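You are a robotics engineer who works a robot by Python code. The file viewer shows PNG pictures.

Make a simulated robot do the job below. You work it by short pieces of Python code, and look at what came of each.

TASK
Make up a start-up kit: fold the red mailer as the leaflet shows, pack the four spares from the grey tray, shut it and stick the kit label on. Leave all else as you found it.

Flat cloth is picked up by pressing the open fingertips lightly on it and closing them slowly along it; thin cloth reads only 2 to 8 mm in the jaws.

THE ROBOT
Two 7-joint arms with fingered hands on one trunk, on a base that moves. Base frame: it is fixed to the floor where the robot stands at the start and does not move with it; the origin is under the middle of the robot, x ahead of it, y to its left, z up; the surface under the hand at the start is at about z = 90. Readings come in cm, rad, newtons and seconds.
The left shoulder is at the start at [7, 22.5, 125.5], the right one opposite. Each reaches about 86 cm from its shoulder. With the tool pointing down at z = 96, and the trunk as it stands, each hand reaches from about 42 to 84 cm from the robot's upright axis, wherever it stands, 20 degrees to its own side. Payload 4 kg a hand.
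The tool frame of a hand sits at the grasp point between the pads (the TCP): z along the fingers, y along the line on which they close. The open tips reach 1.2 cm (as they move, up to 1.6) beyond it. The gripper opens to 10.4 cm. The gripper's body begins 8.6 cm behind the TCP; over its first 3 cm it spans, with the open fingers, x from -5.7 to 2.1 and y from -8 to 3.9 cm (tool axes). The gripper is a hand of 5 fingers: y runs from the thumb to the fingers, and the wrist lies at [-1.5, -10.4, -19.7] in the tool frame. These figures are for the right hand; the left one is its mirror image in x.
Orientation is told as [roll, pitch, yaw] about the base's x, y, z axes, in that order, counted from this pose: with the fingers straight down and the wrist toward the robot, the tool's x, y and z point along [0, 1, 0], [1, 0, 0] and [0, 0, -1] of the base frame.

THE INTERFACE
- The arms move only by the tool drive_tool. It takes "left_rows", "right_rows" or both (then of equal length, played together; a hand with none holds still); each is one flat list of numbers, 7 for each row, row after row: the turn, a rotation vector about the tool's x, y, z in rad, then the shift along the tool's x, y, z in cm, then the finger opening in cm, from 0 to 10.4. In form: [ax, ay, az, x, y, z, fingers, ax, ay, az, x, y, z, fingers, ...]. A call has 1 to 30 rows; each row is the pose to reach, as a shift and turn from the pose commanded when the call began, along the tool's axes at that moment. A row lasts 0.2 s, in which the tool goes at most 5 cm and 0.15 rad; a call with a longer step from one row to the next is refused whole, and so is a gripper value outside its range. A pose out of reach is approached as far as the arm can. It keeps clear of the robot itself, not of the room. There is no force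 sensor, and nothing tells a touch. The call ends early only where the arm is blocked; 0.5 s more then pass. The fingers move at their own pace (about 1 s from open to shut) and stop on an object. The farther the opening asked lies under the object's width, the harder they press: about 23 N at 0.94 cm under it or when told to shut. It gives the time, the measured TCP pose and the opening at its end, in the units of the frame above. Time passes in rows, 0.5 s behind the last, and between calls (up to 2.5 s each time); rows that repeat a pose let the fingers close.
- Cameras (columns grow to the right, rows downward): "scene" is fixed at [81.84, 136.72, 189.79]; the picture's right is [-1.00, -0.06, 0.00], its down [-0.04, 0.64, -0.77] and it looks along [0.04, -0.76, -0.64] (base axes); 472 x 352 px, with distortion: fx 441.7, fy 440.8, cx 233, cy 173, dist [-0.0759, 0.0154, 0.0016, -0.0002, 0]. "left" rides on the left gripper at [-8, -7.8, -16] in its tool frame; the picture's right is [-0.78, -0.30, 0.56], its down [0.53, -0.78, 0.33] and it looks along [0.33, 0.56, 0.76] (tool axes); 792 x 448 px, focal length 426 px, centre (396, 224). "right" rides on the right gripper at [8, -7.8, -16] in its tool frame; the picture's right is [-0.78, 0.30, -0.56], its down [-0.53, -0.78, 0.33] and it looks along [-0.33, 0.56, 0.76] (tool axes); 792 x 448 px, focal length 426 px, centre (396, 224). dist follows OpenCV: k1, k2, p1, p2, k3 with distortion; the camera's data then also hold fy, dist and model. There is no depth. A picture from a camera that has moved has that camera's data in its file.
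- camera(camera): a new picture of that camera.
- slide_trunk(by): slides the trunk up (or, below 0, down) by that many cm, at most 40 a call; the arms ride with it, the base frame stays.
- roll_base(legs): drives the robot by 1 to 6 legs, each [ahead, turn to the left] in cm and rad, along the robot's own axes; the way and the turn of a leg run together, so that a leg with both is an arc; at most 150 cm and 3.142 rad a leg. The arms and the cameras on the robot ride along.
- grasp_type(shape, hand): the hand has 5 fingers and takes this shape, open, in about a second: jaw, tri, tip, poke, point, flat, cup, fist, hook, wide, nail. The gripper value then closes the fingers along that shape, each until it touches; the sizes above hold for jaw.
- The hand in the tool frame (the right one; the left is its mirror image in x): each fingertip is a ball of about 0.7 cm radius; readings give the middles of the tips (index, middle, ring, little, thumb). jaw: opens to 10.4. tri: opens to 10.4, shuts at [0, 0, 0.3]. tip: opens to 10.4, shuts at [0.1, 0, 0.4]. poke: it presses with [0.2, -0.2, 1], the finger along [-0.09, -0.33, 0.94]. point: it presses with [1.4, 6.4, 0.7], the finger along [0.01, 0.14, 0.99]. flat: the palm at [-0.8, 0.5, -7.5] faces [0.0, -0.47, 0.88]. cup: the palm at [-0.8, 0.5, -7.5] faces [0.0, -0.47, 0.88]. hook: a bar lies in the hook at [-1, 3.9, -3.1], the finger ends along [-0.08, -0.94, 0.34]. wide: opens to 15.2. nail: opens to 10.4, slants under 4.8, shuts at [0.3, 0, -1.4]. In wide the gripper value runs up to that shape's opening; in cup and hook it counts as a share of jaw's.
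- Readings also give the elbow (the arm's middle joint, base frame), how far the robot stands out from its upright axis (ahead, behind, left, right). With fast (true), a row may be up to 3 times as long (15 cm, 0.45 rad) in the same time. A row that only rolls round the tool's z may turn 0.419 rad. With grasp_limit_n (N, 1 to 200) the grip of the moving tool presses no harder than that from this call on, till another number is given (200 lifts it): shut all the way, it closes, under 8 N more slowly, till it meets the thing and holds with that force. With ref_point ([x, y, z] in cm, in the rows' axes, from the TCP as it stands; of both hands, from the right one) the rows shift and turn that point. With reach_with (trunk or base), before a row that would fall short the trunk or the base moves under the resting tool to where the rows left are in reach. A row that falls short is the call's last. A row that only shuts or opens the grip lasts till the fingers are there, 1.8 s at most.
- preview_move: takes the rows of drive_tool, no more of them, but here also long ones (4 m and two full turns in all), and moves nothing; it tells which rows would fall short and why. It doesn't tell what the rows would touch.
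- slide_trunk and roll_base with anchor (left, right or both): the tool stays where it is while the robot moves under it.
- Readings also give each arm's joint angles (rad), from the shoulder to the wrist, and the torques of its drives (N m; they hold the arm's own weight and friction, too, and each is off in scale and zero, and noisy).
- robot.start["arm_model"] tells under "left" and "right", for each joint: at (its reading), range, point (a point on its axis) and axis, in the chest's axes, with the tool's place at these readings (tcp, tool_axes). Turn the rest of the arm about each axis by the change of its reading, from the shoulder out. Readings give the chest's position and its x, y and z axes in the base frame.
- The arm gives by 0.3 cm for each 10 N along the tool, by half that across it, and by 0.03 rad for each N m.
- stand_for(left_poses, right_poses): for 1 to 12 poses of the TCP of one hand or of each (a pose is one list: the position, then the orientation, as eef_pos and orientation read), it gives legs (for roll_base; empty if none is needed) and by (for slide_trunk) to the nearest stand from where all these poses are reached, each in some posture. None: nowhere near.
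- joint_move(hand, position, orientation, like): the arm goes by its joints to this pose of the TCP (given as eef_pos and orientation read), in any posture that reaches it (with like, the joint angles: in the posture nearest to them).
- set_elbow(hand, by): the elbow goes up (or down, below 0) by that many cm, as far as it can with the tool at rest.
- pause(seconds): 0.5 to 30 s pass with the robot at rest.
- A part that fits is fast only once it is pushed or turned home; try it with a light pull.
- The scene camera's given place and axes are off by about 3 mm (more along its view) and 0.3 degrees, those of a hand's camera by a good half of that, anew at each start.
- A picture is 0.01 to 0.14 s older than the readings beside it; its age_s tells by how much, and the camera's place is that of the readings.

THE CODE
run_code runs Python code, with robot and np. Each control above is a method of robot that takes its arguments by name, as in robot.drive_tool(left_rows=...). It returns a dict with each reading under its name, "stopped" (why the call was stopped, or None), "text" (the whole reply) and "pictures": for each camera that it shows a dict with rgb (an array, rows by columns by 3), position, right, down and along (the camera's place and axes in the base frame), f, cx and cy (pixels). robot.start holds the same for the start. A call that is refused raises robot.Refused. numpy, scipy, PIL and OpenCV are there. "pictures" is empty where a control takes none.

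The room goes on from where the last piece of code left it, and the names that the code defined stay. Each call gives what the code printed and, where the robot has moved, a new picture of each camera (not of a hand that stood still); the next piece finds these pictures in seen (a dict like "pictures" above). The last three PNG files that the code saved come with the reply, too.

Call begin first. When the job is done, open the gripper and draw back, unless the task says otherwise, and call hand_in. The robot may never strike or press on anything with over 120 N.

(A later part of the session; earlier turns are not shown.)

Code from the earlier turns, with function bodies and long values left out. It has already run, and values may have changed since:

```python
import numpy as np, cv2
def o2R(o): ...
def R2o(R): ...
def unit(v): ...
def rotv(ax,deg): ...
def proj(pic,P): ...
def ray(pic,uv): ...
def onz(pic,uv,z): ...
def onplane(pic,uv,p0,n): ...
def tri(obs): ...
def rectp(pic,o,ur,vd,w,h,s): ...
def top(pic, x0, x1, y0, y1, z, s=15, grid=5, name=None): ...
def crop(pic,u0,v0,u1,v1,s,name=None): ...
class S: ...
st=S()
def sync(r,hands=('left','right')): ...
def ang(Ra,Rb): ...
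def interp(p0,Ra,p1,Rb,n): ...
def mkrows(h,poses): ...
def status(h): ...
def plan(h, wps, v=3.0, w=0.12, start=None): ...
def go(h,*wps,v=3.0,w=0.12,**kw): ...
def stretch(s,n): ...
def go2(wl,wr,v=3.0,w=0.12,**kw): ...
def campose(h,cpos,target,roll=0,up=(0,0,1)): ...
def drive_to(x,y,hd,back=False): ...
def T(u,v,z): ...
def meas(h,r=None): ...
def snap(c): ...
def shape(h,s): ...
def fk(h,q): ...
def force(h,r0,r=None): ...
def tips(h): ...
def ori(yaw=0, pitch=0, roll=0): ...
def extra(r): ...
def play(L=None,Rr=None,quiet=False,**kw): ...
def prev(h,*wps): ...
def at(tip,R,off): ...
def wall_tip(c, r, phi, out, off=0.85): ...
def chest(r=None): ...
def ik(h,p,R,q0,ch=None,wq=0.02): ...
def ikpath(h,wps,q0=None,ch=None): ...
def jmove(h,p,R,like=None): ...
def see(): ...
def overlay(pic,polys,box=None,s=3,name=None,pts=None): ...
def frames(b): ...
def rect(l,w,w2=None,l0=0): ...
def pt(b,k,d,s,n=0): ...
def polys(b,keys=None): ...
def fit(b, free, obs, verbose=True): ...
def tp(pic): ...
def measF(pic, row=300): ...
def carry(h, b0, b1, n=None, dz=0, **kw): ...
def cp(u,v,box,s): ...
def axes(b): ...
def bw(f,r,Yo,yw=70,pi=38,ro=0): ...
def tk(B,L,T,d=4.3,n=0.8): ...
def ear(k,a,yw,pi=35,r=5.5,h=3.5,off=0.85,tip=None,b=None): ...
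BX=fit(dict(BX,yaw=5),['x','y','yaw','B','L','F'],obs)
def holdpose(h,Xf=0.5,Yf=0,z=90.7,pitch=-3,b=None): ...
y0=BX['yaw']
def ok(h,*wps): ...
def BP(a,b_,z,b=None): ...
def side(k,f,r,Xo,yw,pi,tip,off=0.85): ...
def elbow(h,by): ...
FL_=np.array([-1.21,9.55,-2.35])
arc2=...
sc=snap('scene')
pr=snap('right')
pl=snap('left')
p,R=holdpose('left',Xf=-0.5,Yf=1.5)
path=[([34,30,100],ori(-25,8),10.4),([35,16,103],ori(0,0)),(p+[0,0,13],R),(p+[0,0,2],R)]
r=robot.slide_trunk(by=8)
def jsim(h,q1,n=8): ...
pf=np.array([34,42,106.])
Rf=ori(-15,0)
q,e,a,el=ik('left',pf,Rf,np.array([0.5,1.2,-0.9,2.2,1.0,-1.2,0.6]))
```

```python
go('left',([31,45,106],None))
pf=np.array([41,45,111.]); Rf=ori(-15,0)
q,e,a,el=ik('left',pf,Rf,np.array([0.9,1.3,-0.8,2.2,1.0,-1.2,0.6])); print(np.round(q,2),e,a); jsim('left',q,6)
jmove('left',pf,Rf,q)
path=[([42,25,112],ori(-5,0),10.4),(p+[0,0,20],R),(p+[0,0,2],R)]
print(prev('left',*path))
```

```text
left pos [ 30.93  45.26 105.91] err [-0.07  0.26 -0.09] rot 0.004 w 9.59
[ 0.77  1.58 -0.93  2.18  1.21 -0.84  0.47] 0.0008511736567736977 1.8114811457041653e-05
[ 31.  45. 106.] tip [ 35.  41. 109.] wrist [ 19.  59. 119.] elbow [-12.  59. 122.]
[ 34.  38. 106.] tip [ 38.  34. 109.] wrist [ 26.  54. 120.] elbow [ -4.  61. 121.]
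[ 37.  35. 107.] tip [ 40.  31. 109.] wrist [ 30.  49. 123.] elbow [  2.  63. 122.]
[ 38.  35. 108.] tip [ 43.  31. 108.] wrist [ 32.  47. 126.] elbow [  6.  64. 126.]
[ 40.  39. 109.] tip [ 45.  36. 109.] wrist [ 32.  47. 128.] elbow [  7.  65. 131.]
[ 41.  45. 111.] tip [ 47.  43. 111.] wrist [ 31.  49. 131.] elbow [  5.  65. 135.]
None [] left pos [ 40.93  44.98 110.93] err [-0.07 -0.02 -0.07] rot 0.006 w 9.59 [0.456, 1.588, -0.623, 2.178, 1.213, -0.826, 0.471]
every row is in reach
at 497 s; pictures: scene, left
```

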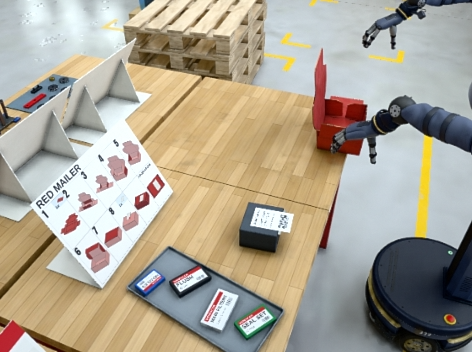

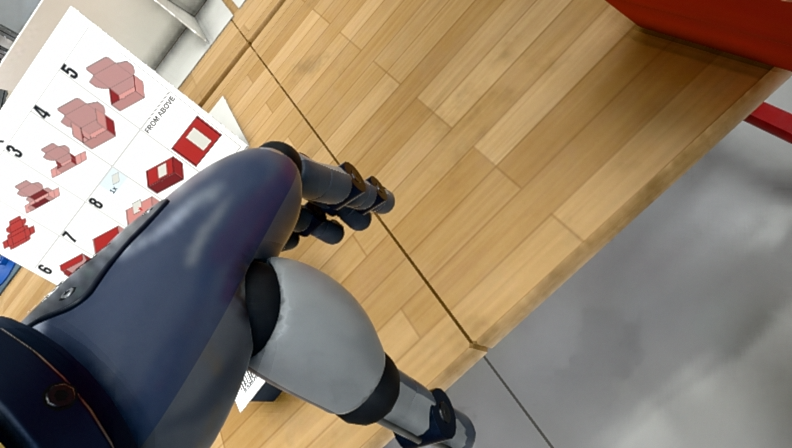

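```python
go('left',*path[:2]); go('left',path[2],v=2); r0=st.last; go('left',(p,R),v=0.7); print(np.round(force('left',r0),1),np.round(tips('left'),1))
go('right',([42,-34,108],ori(35,10)))
shape('right','flat'); go('right',(None,None,None,4)); print(st.last['right_fingertips'],st.last['right_joint angles'])
FI=np.array([1.2,9.5,-2.3])
def inner(k,S,I,d,s,yw,pi,tip,off=0.85):
    R=ori(BX['yaw']+yw,pi); return (at(pt(dict(BX,**{'S'+k:S,'I'+k:I}),'I'+k,d,s,-off),R,tip),R)
Ra=ori(y0+55,32)
path=[(at([48,-28,96],Ra,FI),Ra),(at([49,-28,87.2],Ra,FI),Ra),(at([50,-22.4,87.2],Ra,FI),Ra)]
arc=[inner('R',S,I,5.8,-1,55,32,FI) for S,I in [(0,0),(10,8),(20,15),(30,22),(40,26),(50,26),(60,26),(70,26),(78,26)]]
print(prev('right',*path,*arc)); ikpath('right',path+arc[::2])
```

```text
left pos [ 42.12   5.9  110.74] err [-0.15  0.03  0.04] rot 0.001 w 9.99
left pos [42.38  5.75 92.71] err [ 0.1  -0.12  0.01] rot 0.001 w 9.99
left pos [42.24  5.77 91.38] err [-0.03 -0.1   0.68] rot 0.031 w 9.96
[-0.3  1.3 15. ] [[48.   5.6 90.9]
 [47.9  7.4 90.9]
 [48.   9.  91.2]
 [47.4 10.5 93.1]
 [36.4  5.3 91.3]]
right pos [ 41.88 -33.93 107.95] err [-0.12  0.07 -0.05] rot 0.011 w 10.17
right pos [ 41.85 -33.92 107.98] err [-0.15  0.08 -0.02] rot 0.011 w 9.59
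[[1.18, 9.5, -2.52], [-1.06, 10.61, -2.05], [-3.29, 9.84, -2.39], [-5.5, 7.36, -3.34], [4.02, 5.58, -4.73]] [0.525, 1.677, -0.916, 1.813, 2.281, -0.501, -0.955]
right hand would fall short: row 2, 3, 4 (row 2: the arm is stretched; short by 6.5 cm and 0.0 rad; another posture of the arm reaches the last pose; with reach_with the robot looks for a place from which the rows are in reach)
[ 0.44  0.78 -0.3   0.56  2.17 -1.45 -2.  ] 0.0 0.0 elbow [ 15. -36. 114.]
[ 0.6   0.62 -0.18  0.13  1.93 -1.46 -2.27] 2.79 0.069 elbow [ 20. -32. 114.]
[ 0.62  0.54 -0.08  0.13  1.82 -1.43 -2.25] 1.18 0.029 elbow [ 21. -30. 113.]
[ 0.61  0.55 -0.04  0.2   1.77 -1.47 -2.19] 0.09 0.002 elbow [ 21. -30. 113.]
[ 0.29  0.62  0.03  0.89  1.84 -1.37 -1.77] 0.0 0.0 elbow [ 12. -32. 110.]
[ 0.16  0.63  0.06  1.24  1.82 -1.28 -1.53] 0.0 0.0 elbow [  9. -33. 109.]
[ 0.11  0.62  0.05  1.45  1.77 -1.2  -1.38] 0.0 0.0 elbow [  8. -32. 109.]
[ 0.08  0.58  0.01  1.59  1.69 -1.13 -1.26] 0.0 0.0 elbow [  7. -31. 108.]
at 508 s; pictures: scene, right, left
```

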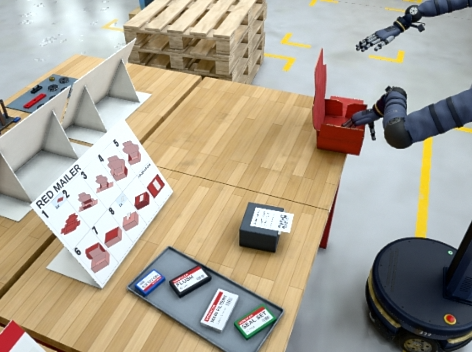

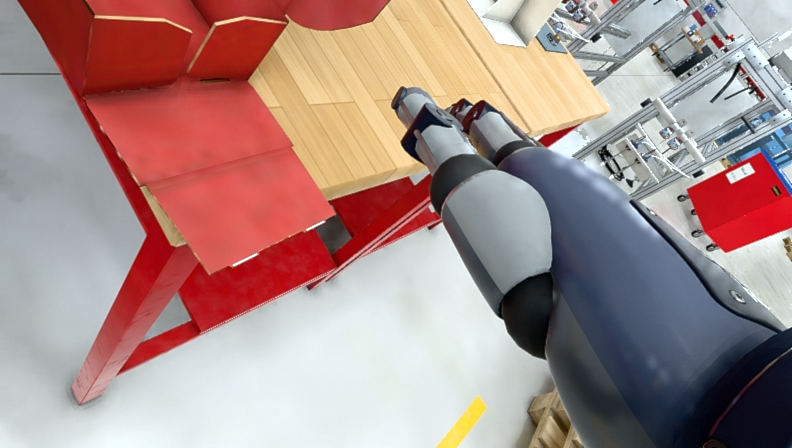

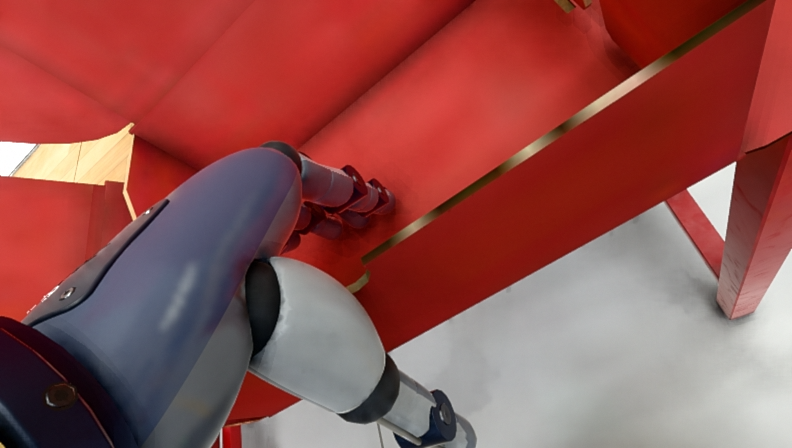

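```python
for yw,x in ((38,48),(32,48)):
    Ra=ori(y0+yw,32)
    path=[(at([x-1,-28,96],Ra,FI),Ra),(at([x-1,-27,87.2],Ra,FI),Ra),(at([x,-22.5,87.2],Ra,FI),Ra)]
    arc=[inner('R',S,I,5.7,-3,min(55,yw+S*.4),32,FI) for S,I in [(0,0),(10,8),(20,15),(30,22),(40,26),(50,26),(60,26),(70,26),(78,26)]]
    print(yw,prev('right',*path,*arc)); ikpath('right',path+arc[::3])
```

```text
38 every row is in reach
[-0.07  0.77  0.06  1.14  2.17 -1.03 -1.75] 0.0 0.0 elbow [  3. -36. 112.]
[ 0.14  0.56  0.17  0.71  1.94 -1.21 -2.  ] 0.0 0.0 elbow [  9. -31. 108.]
[ 0.08  0.46  0.24  0.89  1.81 -1.15 -1.9 ] 0.0 0.0 elbow [  7. -28. 106.]
[ 0.03  0.45  0.29  1.03  1.75 -1.15 -1.79] 0.0 0.0 elbow [  6. -28. 106.]
[ 0.05  0.58  0.2   1.27  1.77 -1.27 -1.56] 0.0 0.0 elbow [  6. -31. 108.]
[ 0.04  0.59  0.12  1.51  1.74 -1.23 -1.37] 0.0 0.0 elbow [  6. -32. 108.]
32 right hand would fall short: row 1, 2, 3, 4, 5, 6 (row 1: joint 5 at its end (1 is at the shoulder); short by 12.5 cm and 0.262 rad; another posture of the arm reaches the last pose; with reach_with the robot looks for a place from which the rows are in reach)
[-0.18  0.74  0.12  1.26  2.15 -0.9  -1.69] 0.0 0.0 elbow [  0. -35. 111.]
[ 0.02  0.52  0.24  0.89  1.93 -1.09 -1.91] 0.0 0.0 elbow [  5. -30. 107.]
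[-0.01  0.41  0.29  1.03  1.79 -1.04 -1.83] 0.0 0.0 elbow [  4. -27. 105.]
[-0.06  0.39  0.33  1.16  1.72 -1.04 -1.72] 0.0 0.0 elbow [  3. -26. 105.]
[-0.04  0.53  0.27  1.39  1.72 -1.18 -1.48] 0.0 0.0 elbow [  4. -30. 107.]
[ 0.04  0.58  0.14  1.51  1.73 -1.24 -1.37] 0.0 0.0 elbow [  6. -31. 108.]
at 508 s; pictures: scene
```

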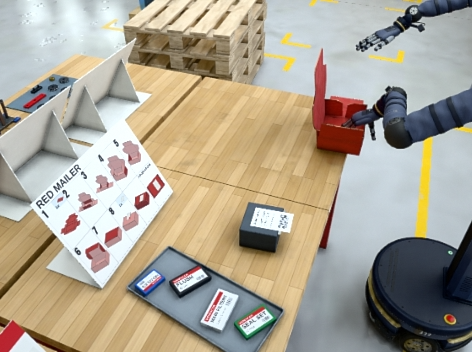

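```python
yw,x=38,48
Ra=ori(y0+yw,32)
path=[(at([x-1,-28,96],Ra,FI),Ra),(at([x-1,-27,87.2],Ra,FI),Ra),(at([x,-22.5,87.2],Ra,FI),Ra)]
arc=[inner('R',S,I,5.7,-3,min(55,yw+S*.4),32,FI) for S,I in [(0,0),(10,8),(20,15),(30,22),(40,26),(50,26),(60,26),(70,26),(78,26)]]
go('right',*path,v=2); print(np.round(tips('right'),1))
ok('right',*arc)
go('right',*arc,v=1,w=0.06); print(st.last['right_joint angles'],st.last['right_joint torques'],status('left'))
pr=snap('right'); overlay(pr,polys(dict(BX,SR=78,IR=26),['SR','IR','base','F']),None,1.5,'b.png')
sc=snap('scene'); overlay(sc,polys(dict(BX,SR=78,IR=26)),(260,30,430,200),5,'a.png')
```

```text
right pos [ 44.16 -28.08  80.21] err [ 0.37 -0.06 -0.01] rot 0.007 w 9.59
[[ 48.3 -22.7  87.4]
 [ 50.6 -23.5  87.6]
 [ 51.5 -25.7  87.5]
 [ 51.1 -29.   87. ]
 [ 43.  -23.6  87.2]]
right pos [ 44.58 -15.08  98.15] err [0.11 0.06 0.08] rot 0.013 w 0.00
[0.108, 0.984, -0.431, 1.649, 2.213, -0.717, -1.48] [9.31, 9.92, 6.53, 4.84, 0.99, -0.19, -0.08] left pos [42.26  5.76 91.48] err [-0.01 -0.12  0.78] rot 0.038 w 10.32
at 518 s; pictures: scene, right, left, b.png, a.png
```

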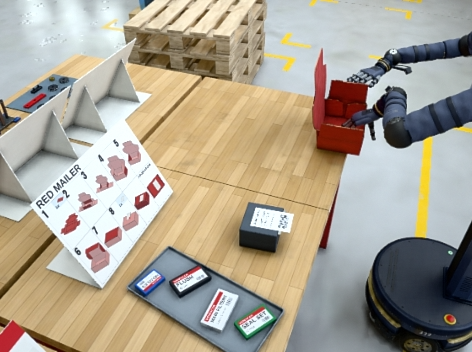

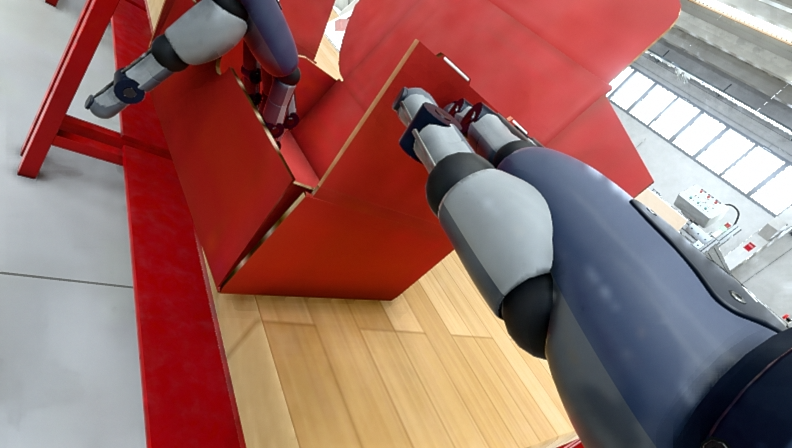

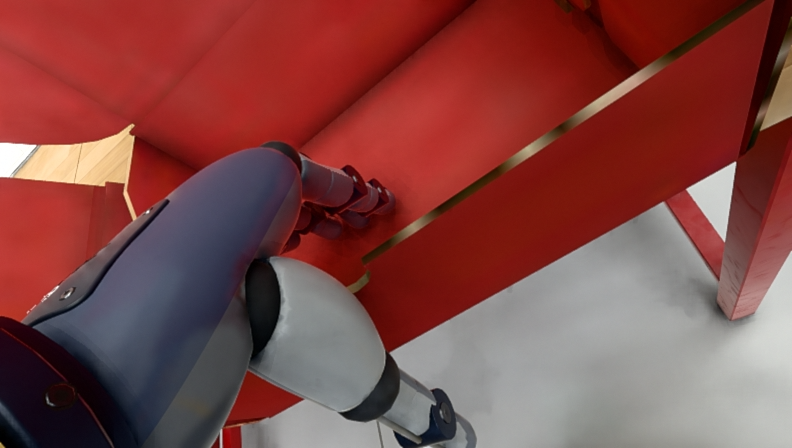

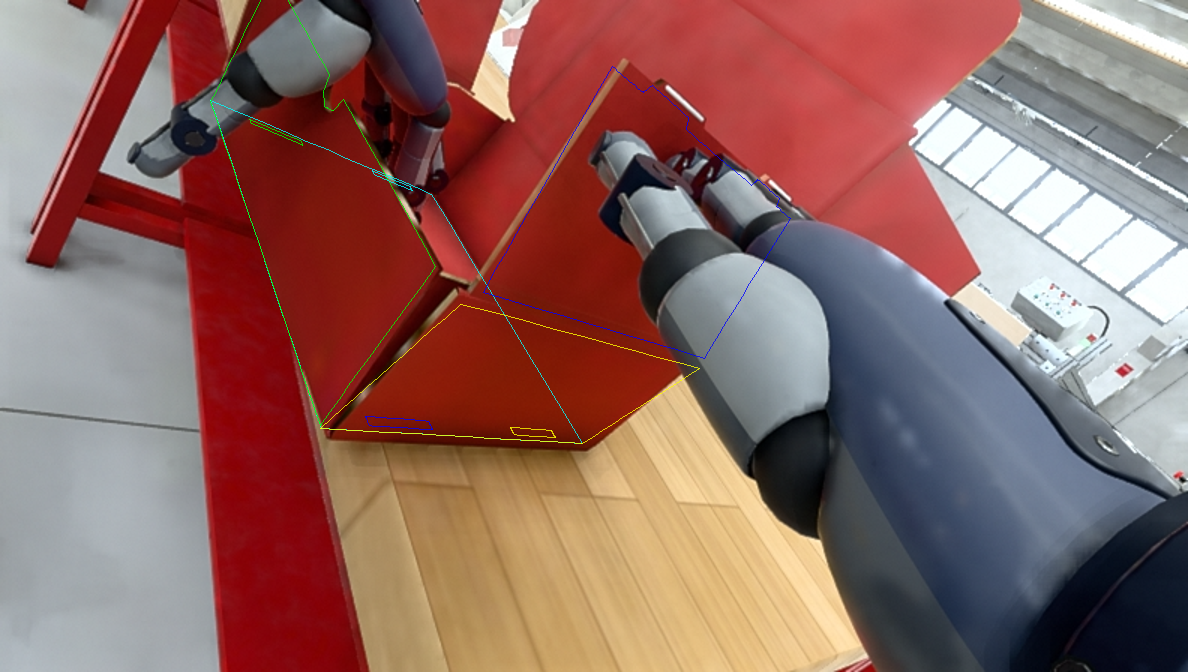

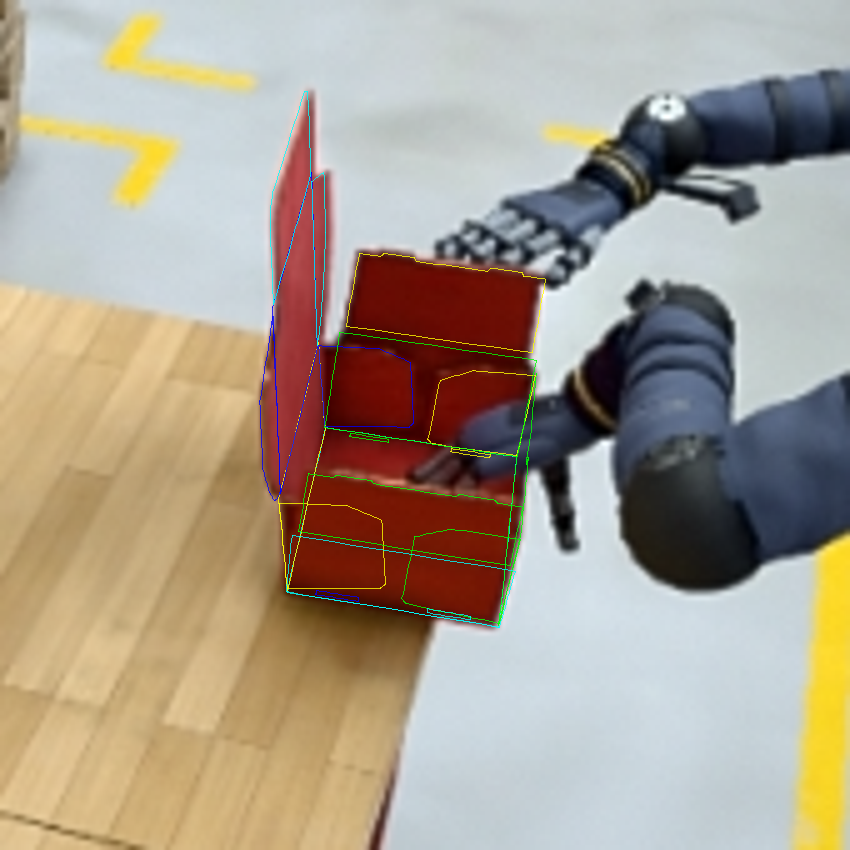

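```python
arc=[inner('R',S,I,5.5,-2.5,yw,pi,FI) for S,I,yw,pi in [(86,26,58,30),(90,32,62,27),(90,45,70,20),(90,60,78,14),(90,75,85,8),(90,90,90,4)]]
arc2=[inner('R',90,I,5.5,-2.5,90,pi,FI) for I,pi in [(105,0),(120,-5),(135,-10)]]
ok('right',*arc,*arc2)
go('right',*arc[:2],v=0.7,w=0.06); robot.pause(seconds=2)
go('right',*arc[2:],v=0.7,w=0.06); print(st.last['right_joint angles'],st.last['right_joint torques'],status('left'))
pr=snap('right'); overlay(pr,polys(dict(BX,SR=90,IR=90),['SR','IR','base','F']),None,1.5,'b.png')
sc=snap('scene'); overlay(sc,polys(dict(BX,SR=90,IR=90)),(260,30,430,200),5,'a.png')
```

```text
right pos [ 45.33 -12.3   98.37] err [0.07 0.04 0.14] rot 0.014 w 9.60
right pos [ 48.68 -10.6   97.4 ] err [-0.08  0.05  0.2 ] rot 0.012 w 9.60
[0.798, 0.723, -0.887, 1.335, 1.71, -1.319, -1.333] [16.07, 4.82, 5.6, 3.86, 0.51, 0.21, 0.06] left pos [42.27  5.78 91.47] err [ 0.   -0.09  0.77] rot 0.037 w 10.30
at 525 s; pictures: scene, right, b.png, a.png
```

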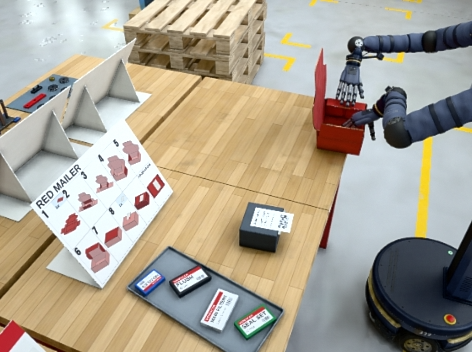

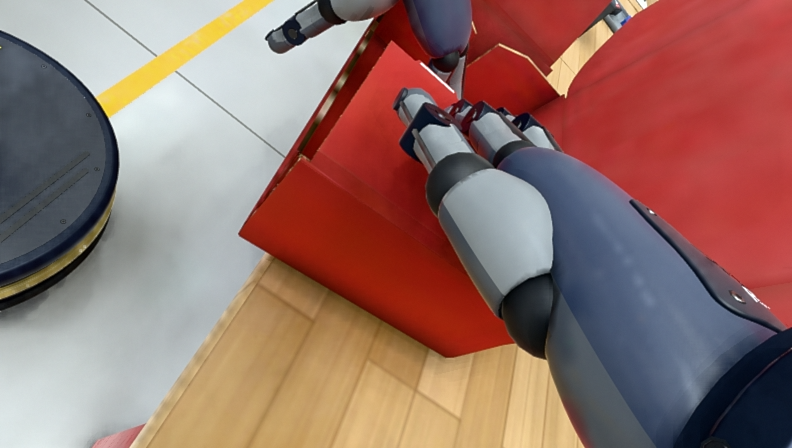

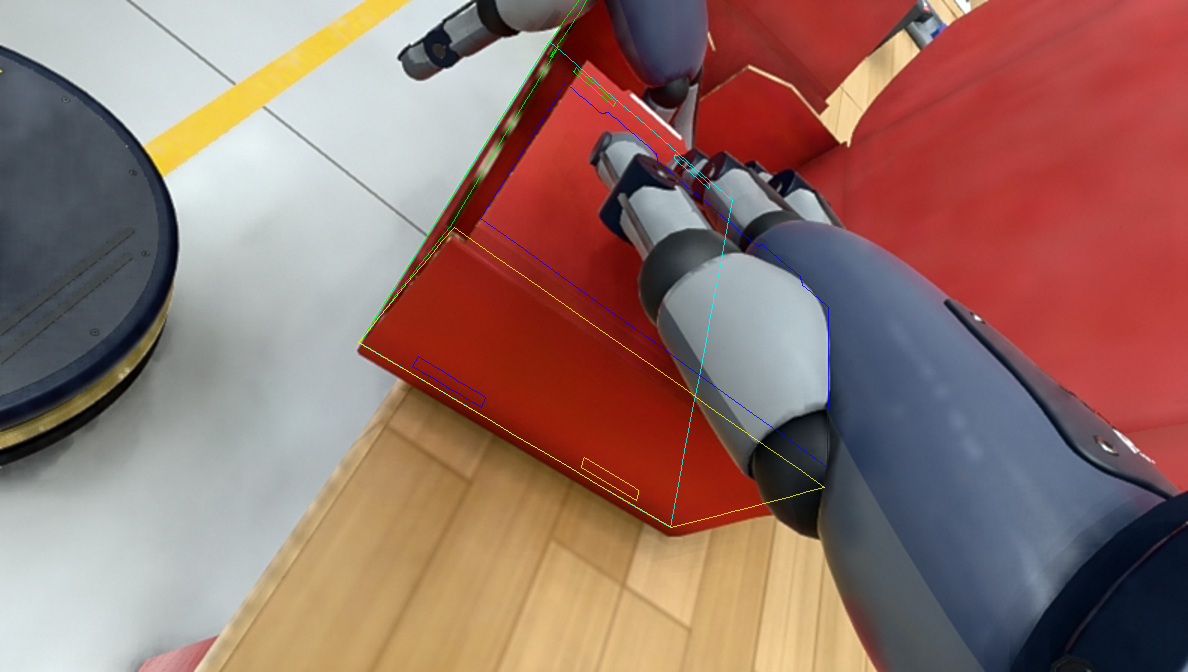

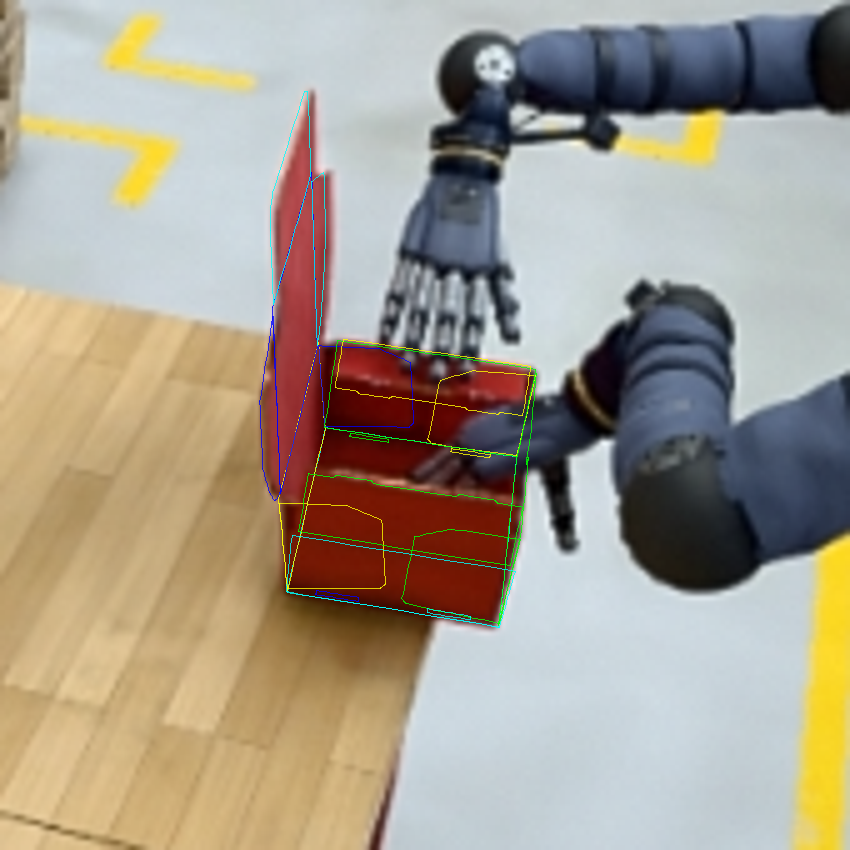

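```python
arc2=[inner('R',90,I,5.2,-2.5,90,pi,FI,off=0.6) for I,pi in [(100,1),(110,-3),(120,-6),(130,-10),(138,-13)]]
ok('right',*arc2); go('right',*arc2,v=0.6,w=0.05); print(st.last['right_joint angles'],st.last['right_joint torques'],status('left'))
pr=snap('right'); overlay(pr,polys(dict(BX,SR=90,IR=135),['SR','IR','base','F']),None,1.5,'b.png')
sc=snap('scene'); overlay(sc,polys(dict(BX,SR=90,IR=135)),(260,30,430,200),5,'a.png')
pl=snap('left'); overlay(pl,polys(dict(BX,SR=90,IR=135),['SR','IR','base','F']),None,1.5,'c.png')
```

```text
right pos [ 48.89 -12.48  95.68] err [-0.01  0.06  0.16] rot 0.015 w 0.00
[0.887, 0.712, -1.044, 1.403, 1.457, -1.33, -1.15] [16.87, 5.66, 6.05, 2.89, 0.07, -0.08, -0.04] left pos [42.3   5.77 91.45] err [ 0.03 -0.1   0.75] rot 0.035 w 10.24
at 527 s; pictures: scene, right, b.png, a.png, c.png
```

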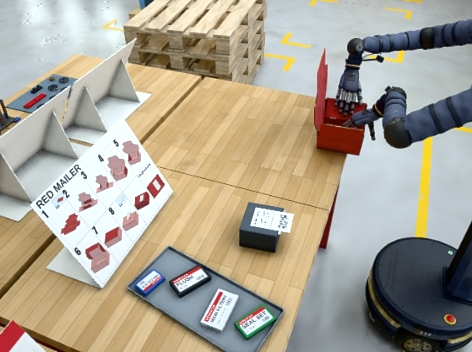

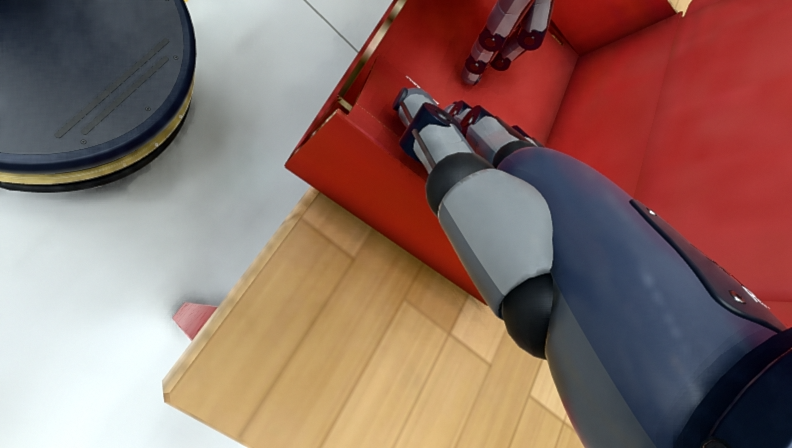

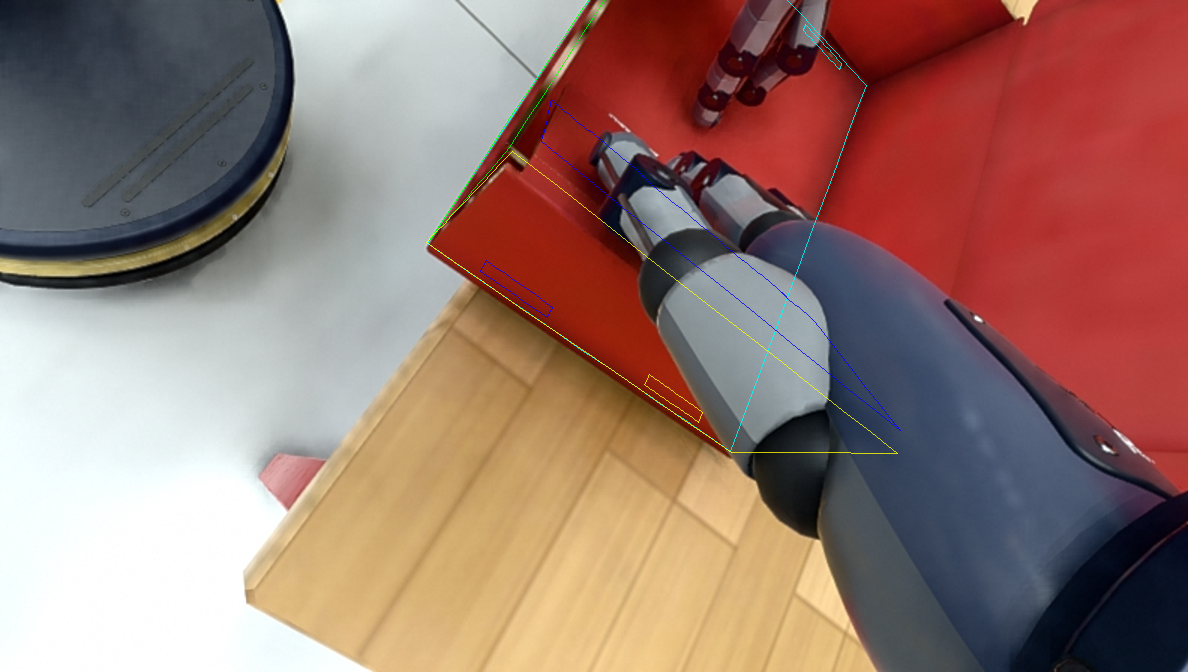

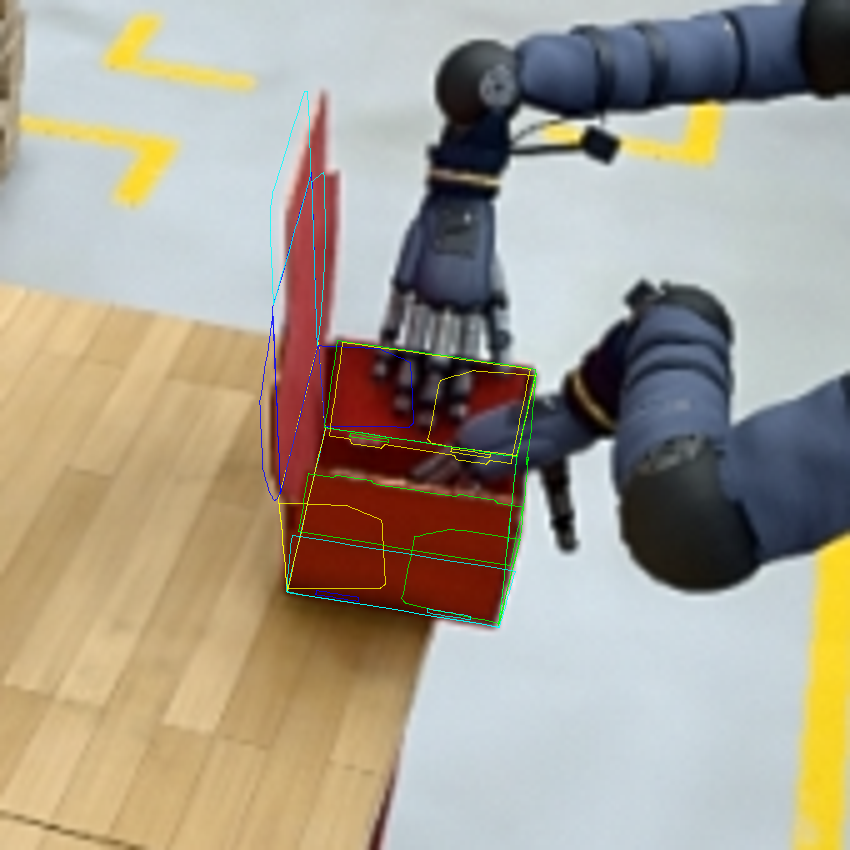

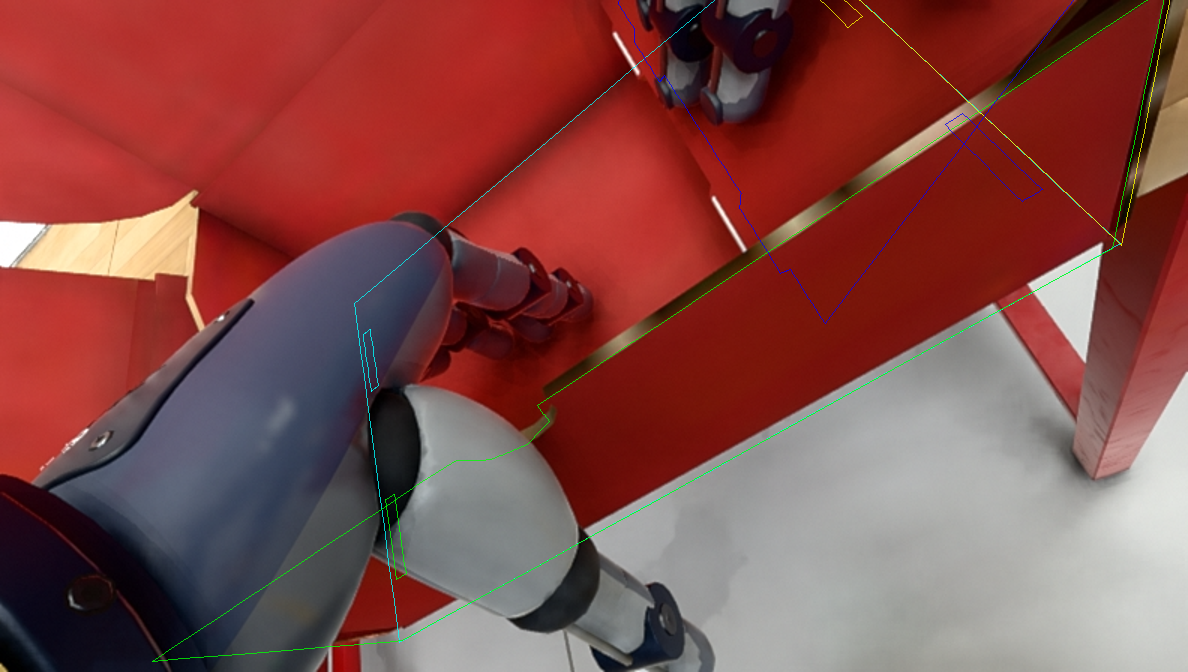

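```python
robot.pause(seconds=6)
back=[inner('R',S,I,5.2,-2.5,90,pi,FI,off=0.8) for S,I,pi in [(90,120,-8),(88,105,-3),(82,95,0),(74,85,3),(66,75,6),(62,55,8)]]
go('right',*back,v=0.8,w=0.05)
go('right',(st.cmd['right'][0]+[0,-5,5],None))
pr=snap('right'); overlay(pr,polys(dict(BX,SR=66,IR=80),['SR','IR','base','F']),None,1.5,'b.png')
sc=snap('scene'); overlay(sc,polys(dict(BX,SR=66,IR=80)),(260,30,430,200),5,'a.png')
```

```text
right pos [ 49.32 -18.6   99.9 ] err [-0.09  0.06 -0.01] rot 0.013 w 0.00
right pos [ 49.56 -23.57 105.02] err [0.15 0.09 0.11] rot 0.011 w 0.00
at 538 s; pictures: scene, right, b.png, a.png
```

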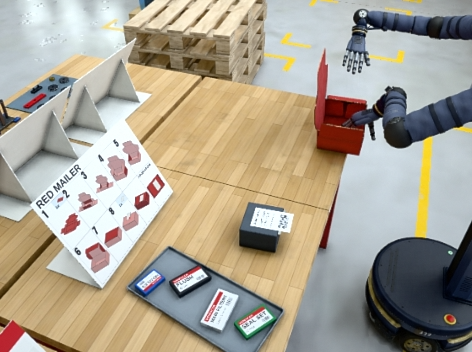

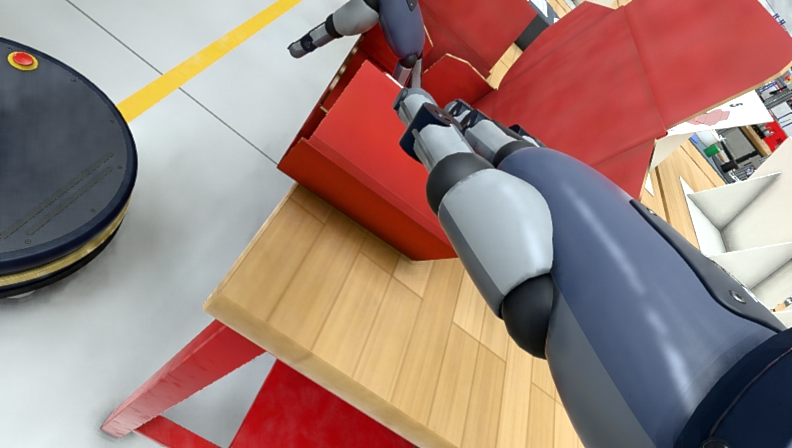

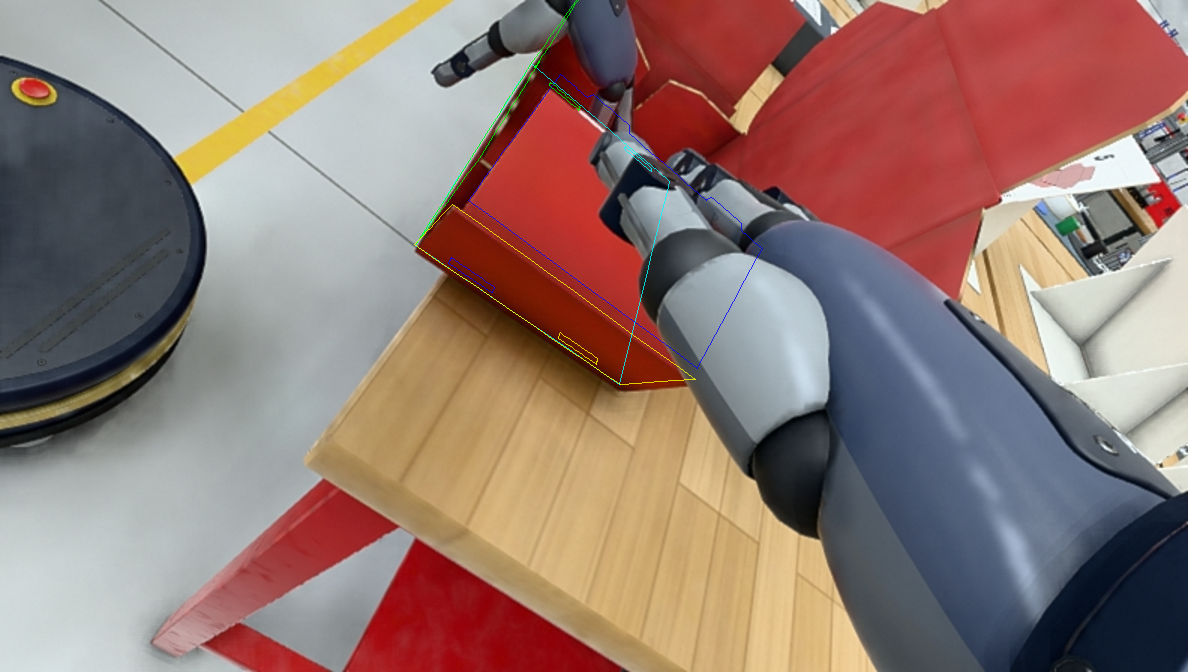

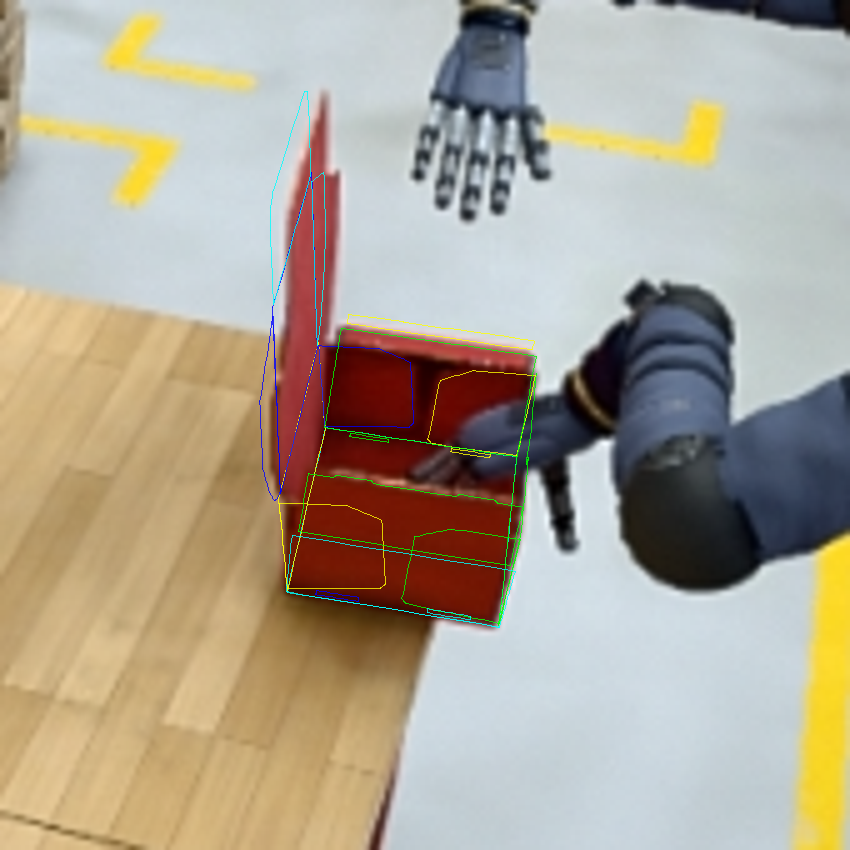

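```python
BX.update(SR=64,IR=102,B=83)
shape('right','jaw')
def TF(k,T,F,Xo=-1.5,gmin=0):
    # T,F: (s,h) of thumb and finger tip centres in the wall's cross-section
    sg=1 if k=='L' else -1; T=np.array(T,float); F=np.array(F,float)
    pit=np.degrees(np.arctan2(F[1]-T[1],T[0]-F[0])); g=max(gmin,np.linalg.norm(T-F)-1.45); m=(T+F)/2
    R=ori(BX['yaw']-90*sg,pit); return (BP(Xo,sg*m[0],90.45+m[1])-0.3*R[:,2],R,min(g,10.4))
def sh(k,P):
    o,X,Y=axes(BX); sg=1 if k=='L' else -1; return np.array([sg*(P-o)@Y,P[2]-90.45])
def roll(k,S,I,hT,d=5.5,oT=0.9,oF=0.8,**kw):
    b=dict(BX,**{'S'+k:S,'I'+k:I})
    return TF(k,sh(k,pt(b,'S'+k,hT,0,-oT)),sh(k,pt(b,'I'+k,d,0,-oF)),**kw)
pre=roll('R',64,102,5.8,oT=2.3,oF=2.2)
seq=[roll('R',*a) for a in [(64,102,5.8),(72,104,5.8),(81,107,5.7),(90,112,5.6),(90,125,5.3),(90,138,5),(90,150,4.5)]]
for w in [pre]+seq: print(np.round(w[0],1),np.round(np.degrees(R2o(w[1]))),round(w[2],1))
path=[(pre[0]+[0,-3,7],pre[1],pre[2]),pre]
ok('right',*path,*seq)
go('right',*path,v=1.5); go('right',(None,None,None,3))
pr=snap('right'); overlay(pr,polys(BX,['SR','IR','base','F']),None,1.5,'a.png'); print([np.round(sh('R',t),1) for t in tips('right')])
```

```text
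[48.4 -9.2 98.5] [ -0. -51.  95.] 8.1
[48.4 -8.4 98.2] [ -0. -47.  95.] 6.0
[48.3 -7.2 98.2] [  0. -37.  95.] 5.9
[48.2 -6.  97.9] [  0. -27.  95.] 5.8
[48.1 -4.9 97.3] [ -0. -15.  95.] 5.6
[48.1 -5.1 96.5] [ 0. -8. 95.] 5.1
[48.1 -5.3 95.8] [ 0. -1. 95.] 4.3
[48.1 -5.7 95.1] [ 0.  3. 95.] 3.5
right pos [48.49 -9.13 98.62] err [0.06 0.03 0.08] rot 0.009 w 8.11
right pos [48.5  -9.18 98.61] err [ 0.07 -0.02  0.07] rot 0.009 w 8.11
[array([10.7, 11.5]), array([10.7, 11.7]), array([11., 12.]), array([12.2, 12.5]), array([16.8,  4.3])]
at 543 s; pictures: scene, right, a.png
```

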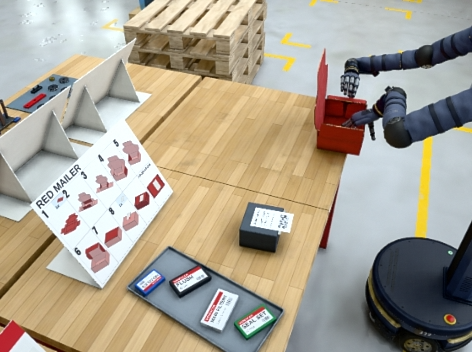

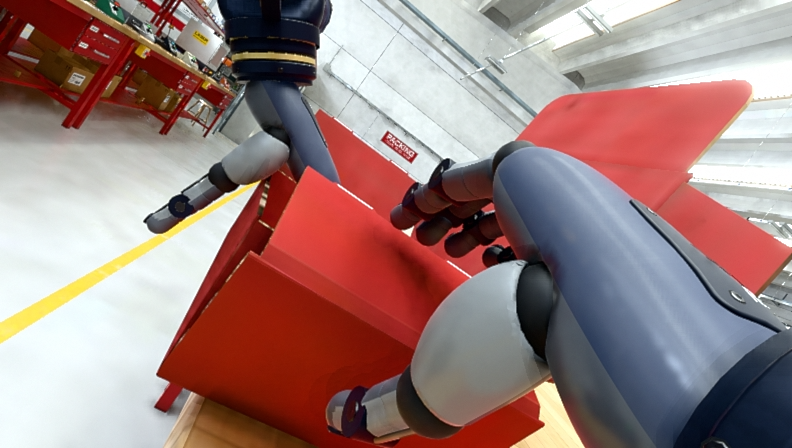

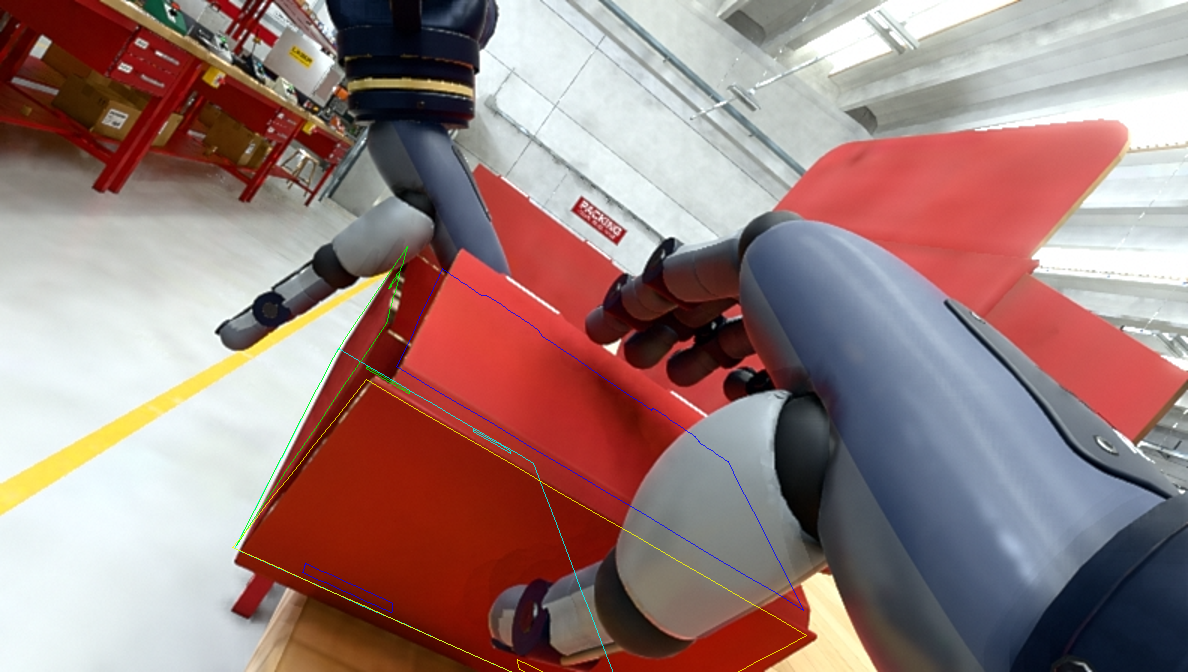

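```python
go('right',*[w+(3,) for w in seq],(None,None,None,2),v=0.5,w=0.05,grasp_limit_n=20); print([np.round(sh('R',t),1) for t in tips('right')],st.last['right_joint torques'],status('left'))
b=dict(BX,SR=90,IR=150)
pr=snap('right'); overlay(pr,polys(b,['SR','IR','base','F']),None,1.5,'a.png')
pl=snap('left'); overlay(pl,polys(b,['SR','IR','base','F']),None,1.5,'c.png')
```

```text
right pos [48.28 -5.85 95.28] err [ 0.14 -0.12  0.18] rot 0.011 w 3.53
[array([8.2, 4.3]), array([8.2, 4.3]), array([8.6, 4.7]), array([8.2, 5.9]), array([13.4,  4.7])] [15.55, 1.73, 5.5, 3.58, 0.73, 0.36, -0.06] left pos [42.29  5.72 91.55] err [ 0.02 -0.16  0.85] rot 0.038 w 10.32
at 549 s; pictures: scene, right, a.png, c.png
```

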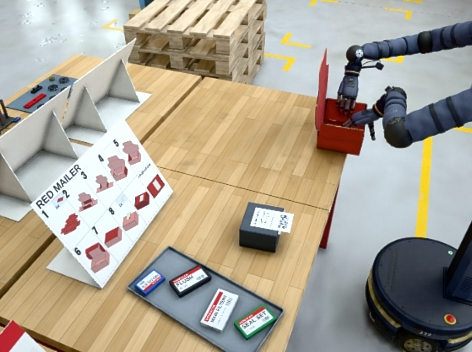

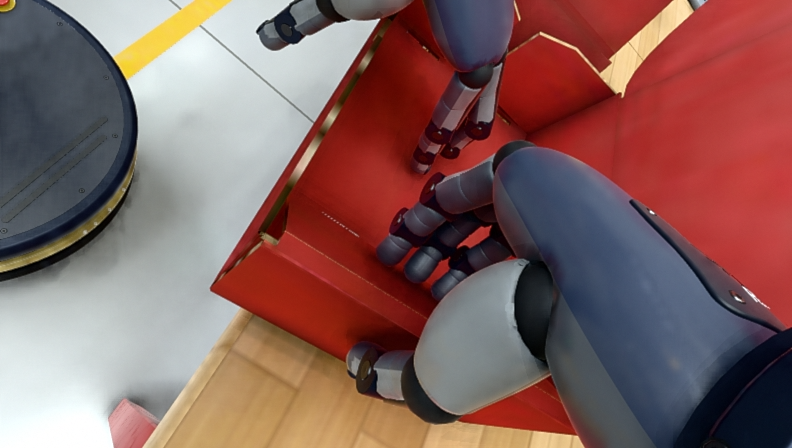

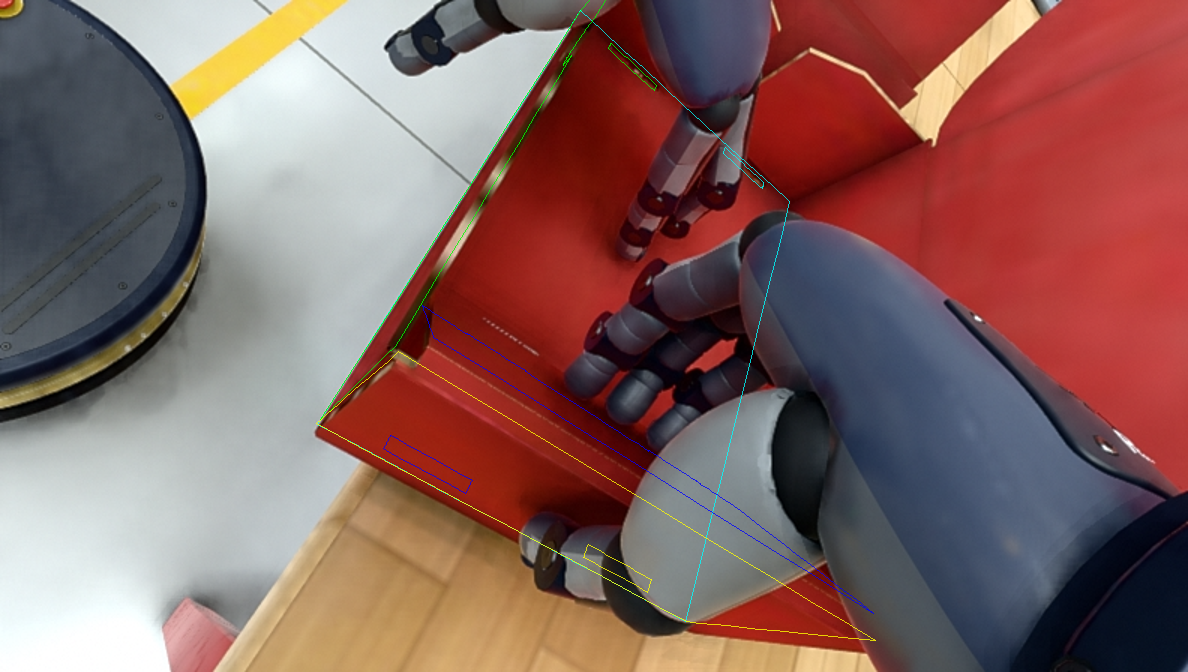

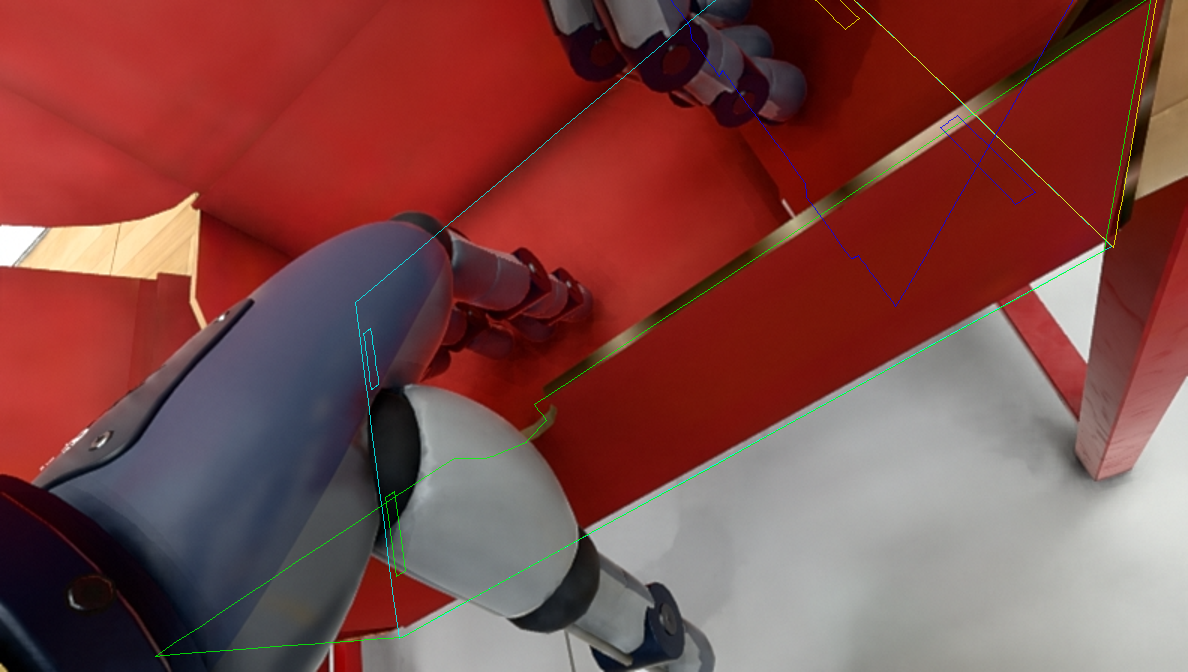

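```python
seq=[roll('R',90,158,4.1,oT=0.8,oF=0.7),roll('R',90,166,3.7,oT=0.8,oF=0.7),roll('R',90,173,3.4,oT=0.8,oF=0.7),roll('R',90,180,3.2,oT=0.8,oF=0.7,d=5.3)]
for w in seq:
    go('right',w+(3,),(None,None,None,2),v=0.5,w=0.05,quiet=True); print(round(w[2],2),status('right'),[np.round(sh('R',t),1).tolist() for t in tips('right')])
go('right',(None,None,0,2),(None,None,0,4)); print([np.round(sh('R',t),1).tolist() for t in tips('right')],status('left'))
b=dict(BX,SR=90,IR=180)
pr=snap('right'); overlay(pr,polys(b,['SR','IR','base','F']),None,1.5,'a.png')
pl=snap('left'); overlay(pl,polys(b,['SR','IR','base','F']),None,1.5,'c.png')
```

```text
2.72 right pos [48.37 -6.26 94.93] err [ 0.2  -0.23  0.29] rot 0.013 w 2.74 [[9.2, 3.8], [9.2, 3.9], [9.3, 4.3], [9.1, 5.6], [13.2, 4.4]]
2.03 right pos [48.42 -6.48 94.61] err [ 0.22 -0.1   0.36] rot 0.011 w 2.27 [[9.7, 3.7], [9.6, 3.6], [9.7, 4.0], [9.5, 5.2], [13.1, 4.2]]
1.38 right pos [48.49 -6.56 94.51] err [0.27 0.13 0.53] rot 0.012 w 2.02 [[9.9, 3.5], [9.9, 3.5], [9.9, 4.0], [9.8, 5.1], [13.1, 4.1]]
0.7 right pos [48.38 -6.73 94.53] err [0.13 0.31 0.63] rot 0.015 w 2.02 [[9.9, 3.6], [10.0, 3.6], [10.0, 4.1], [10.1, 5.3], [13.1, 3.9]]
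right pos [48.4  -6.75 94.53] err [0.14 0.29 0.63] rot 0.015 w 2.02
[[10.0, 3.6], [10.0, 3.7], [10.1, 4.1], [10.1, 5.3], [13.1, 3.9]] left pos [42.29  5.68 91.56] err [ 0.02 -0.19  0.86] rot 0.037 w 10.32
at 556 s; pictures: scene, right, a.png, c.png
```

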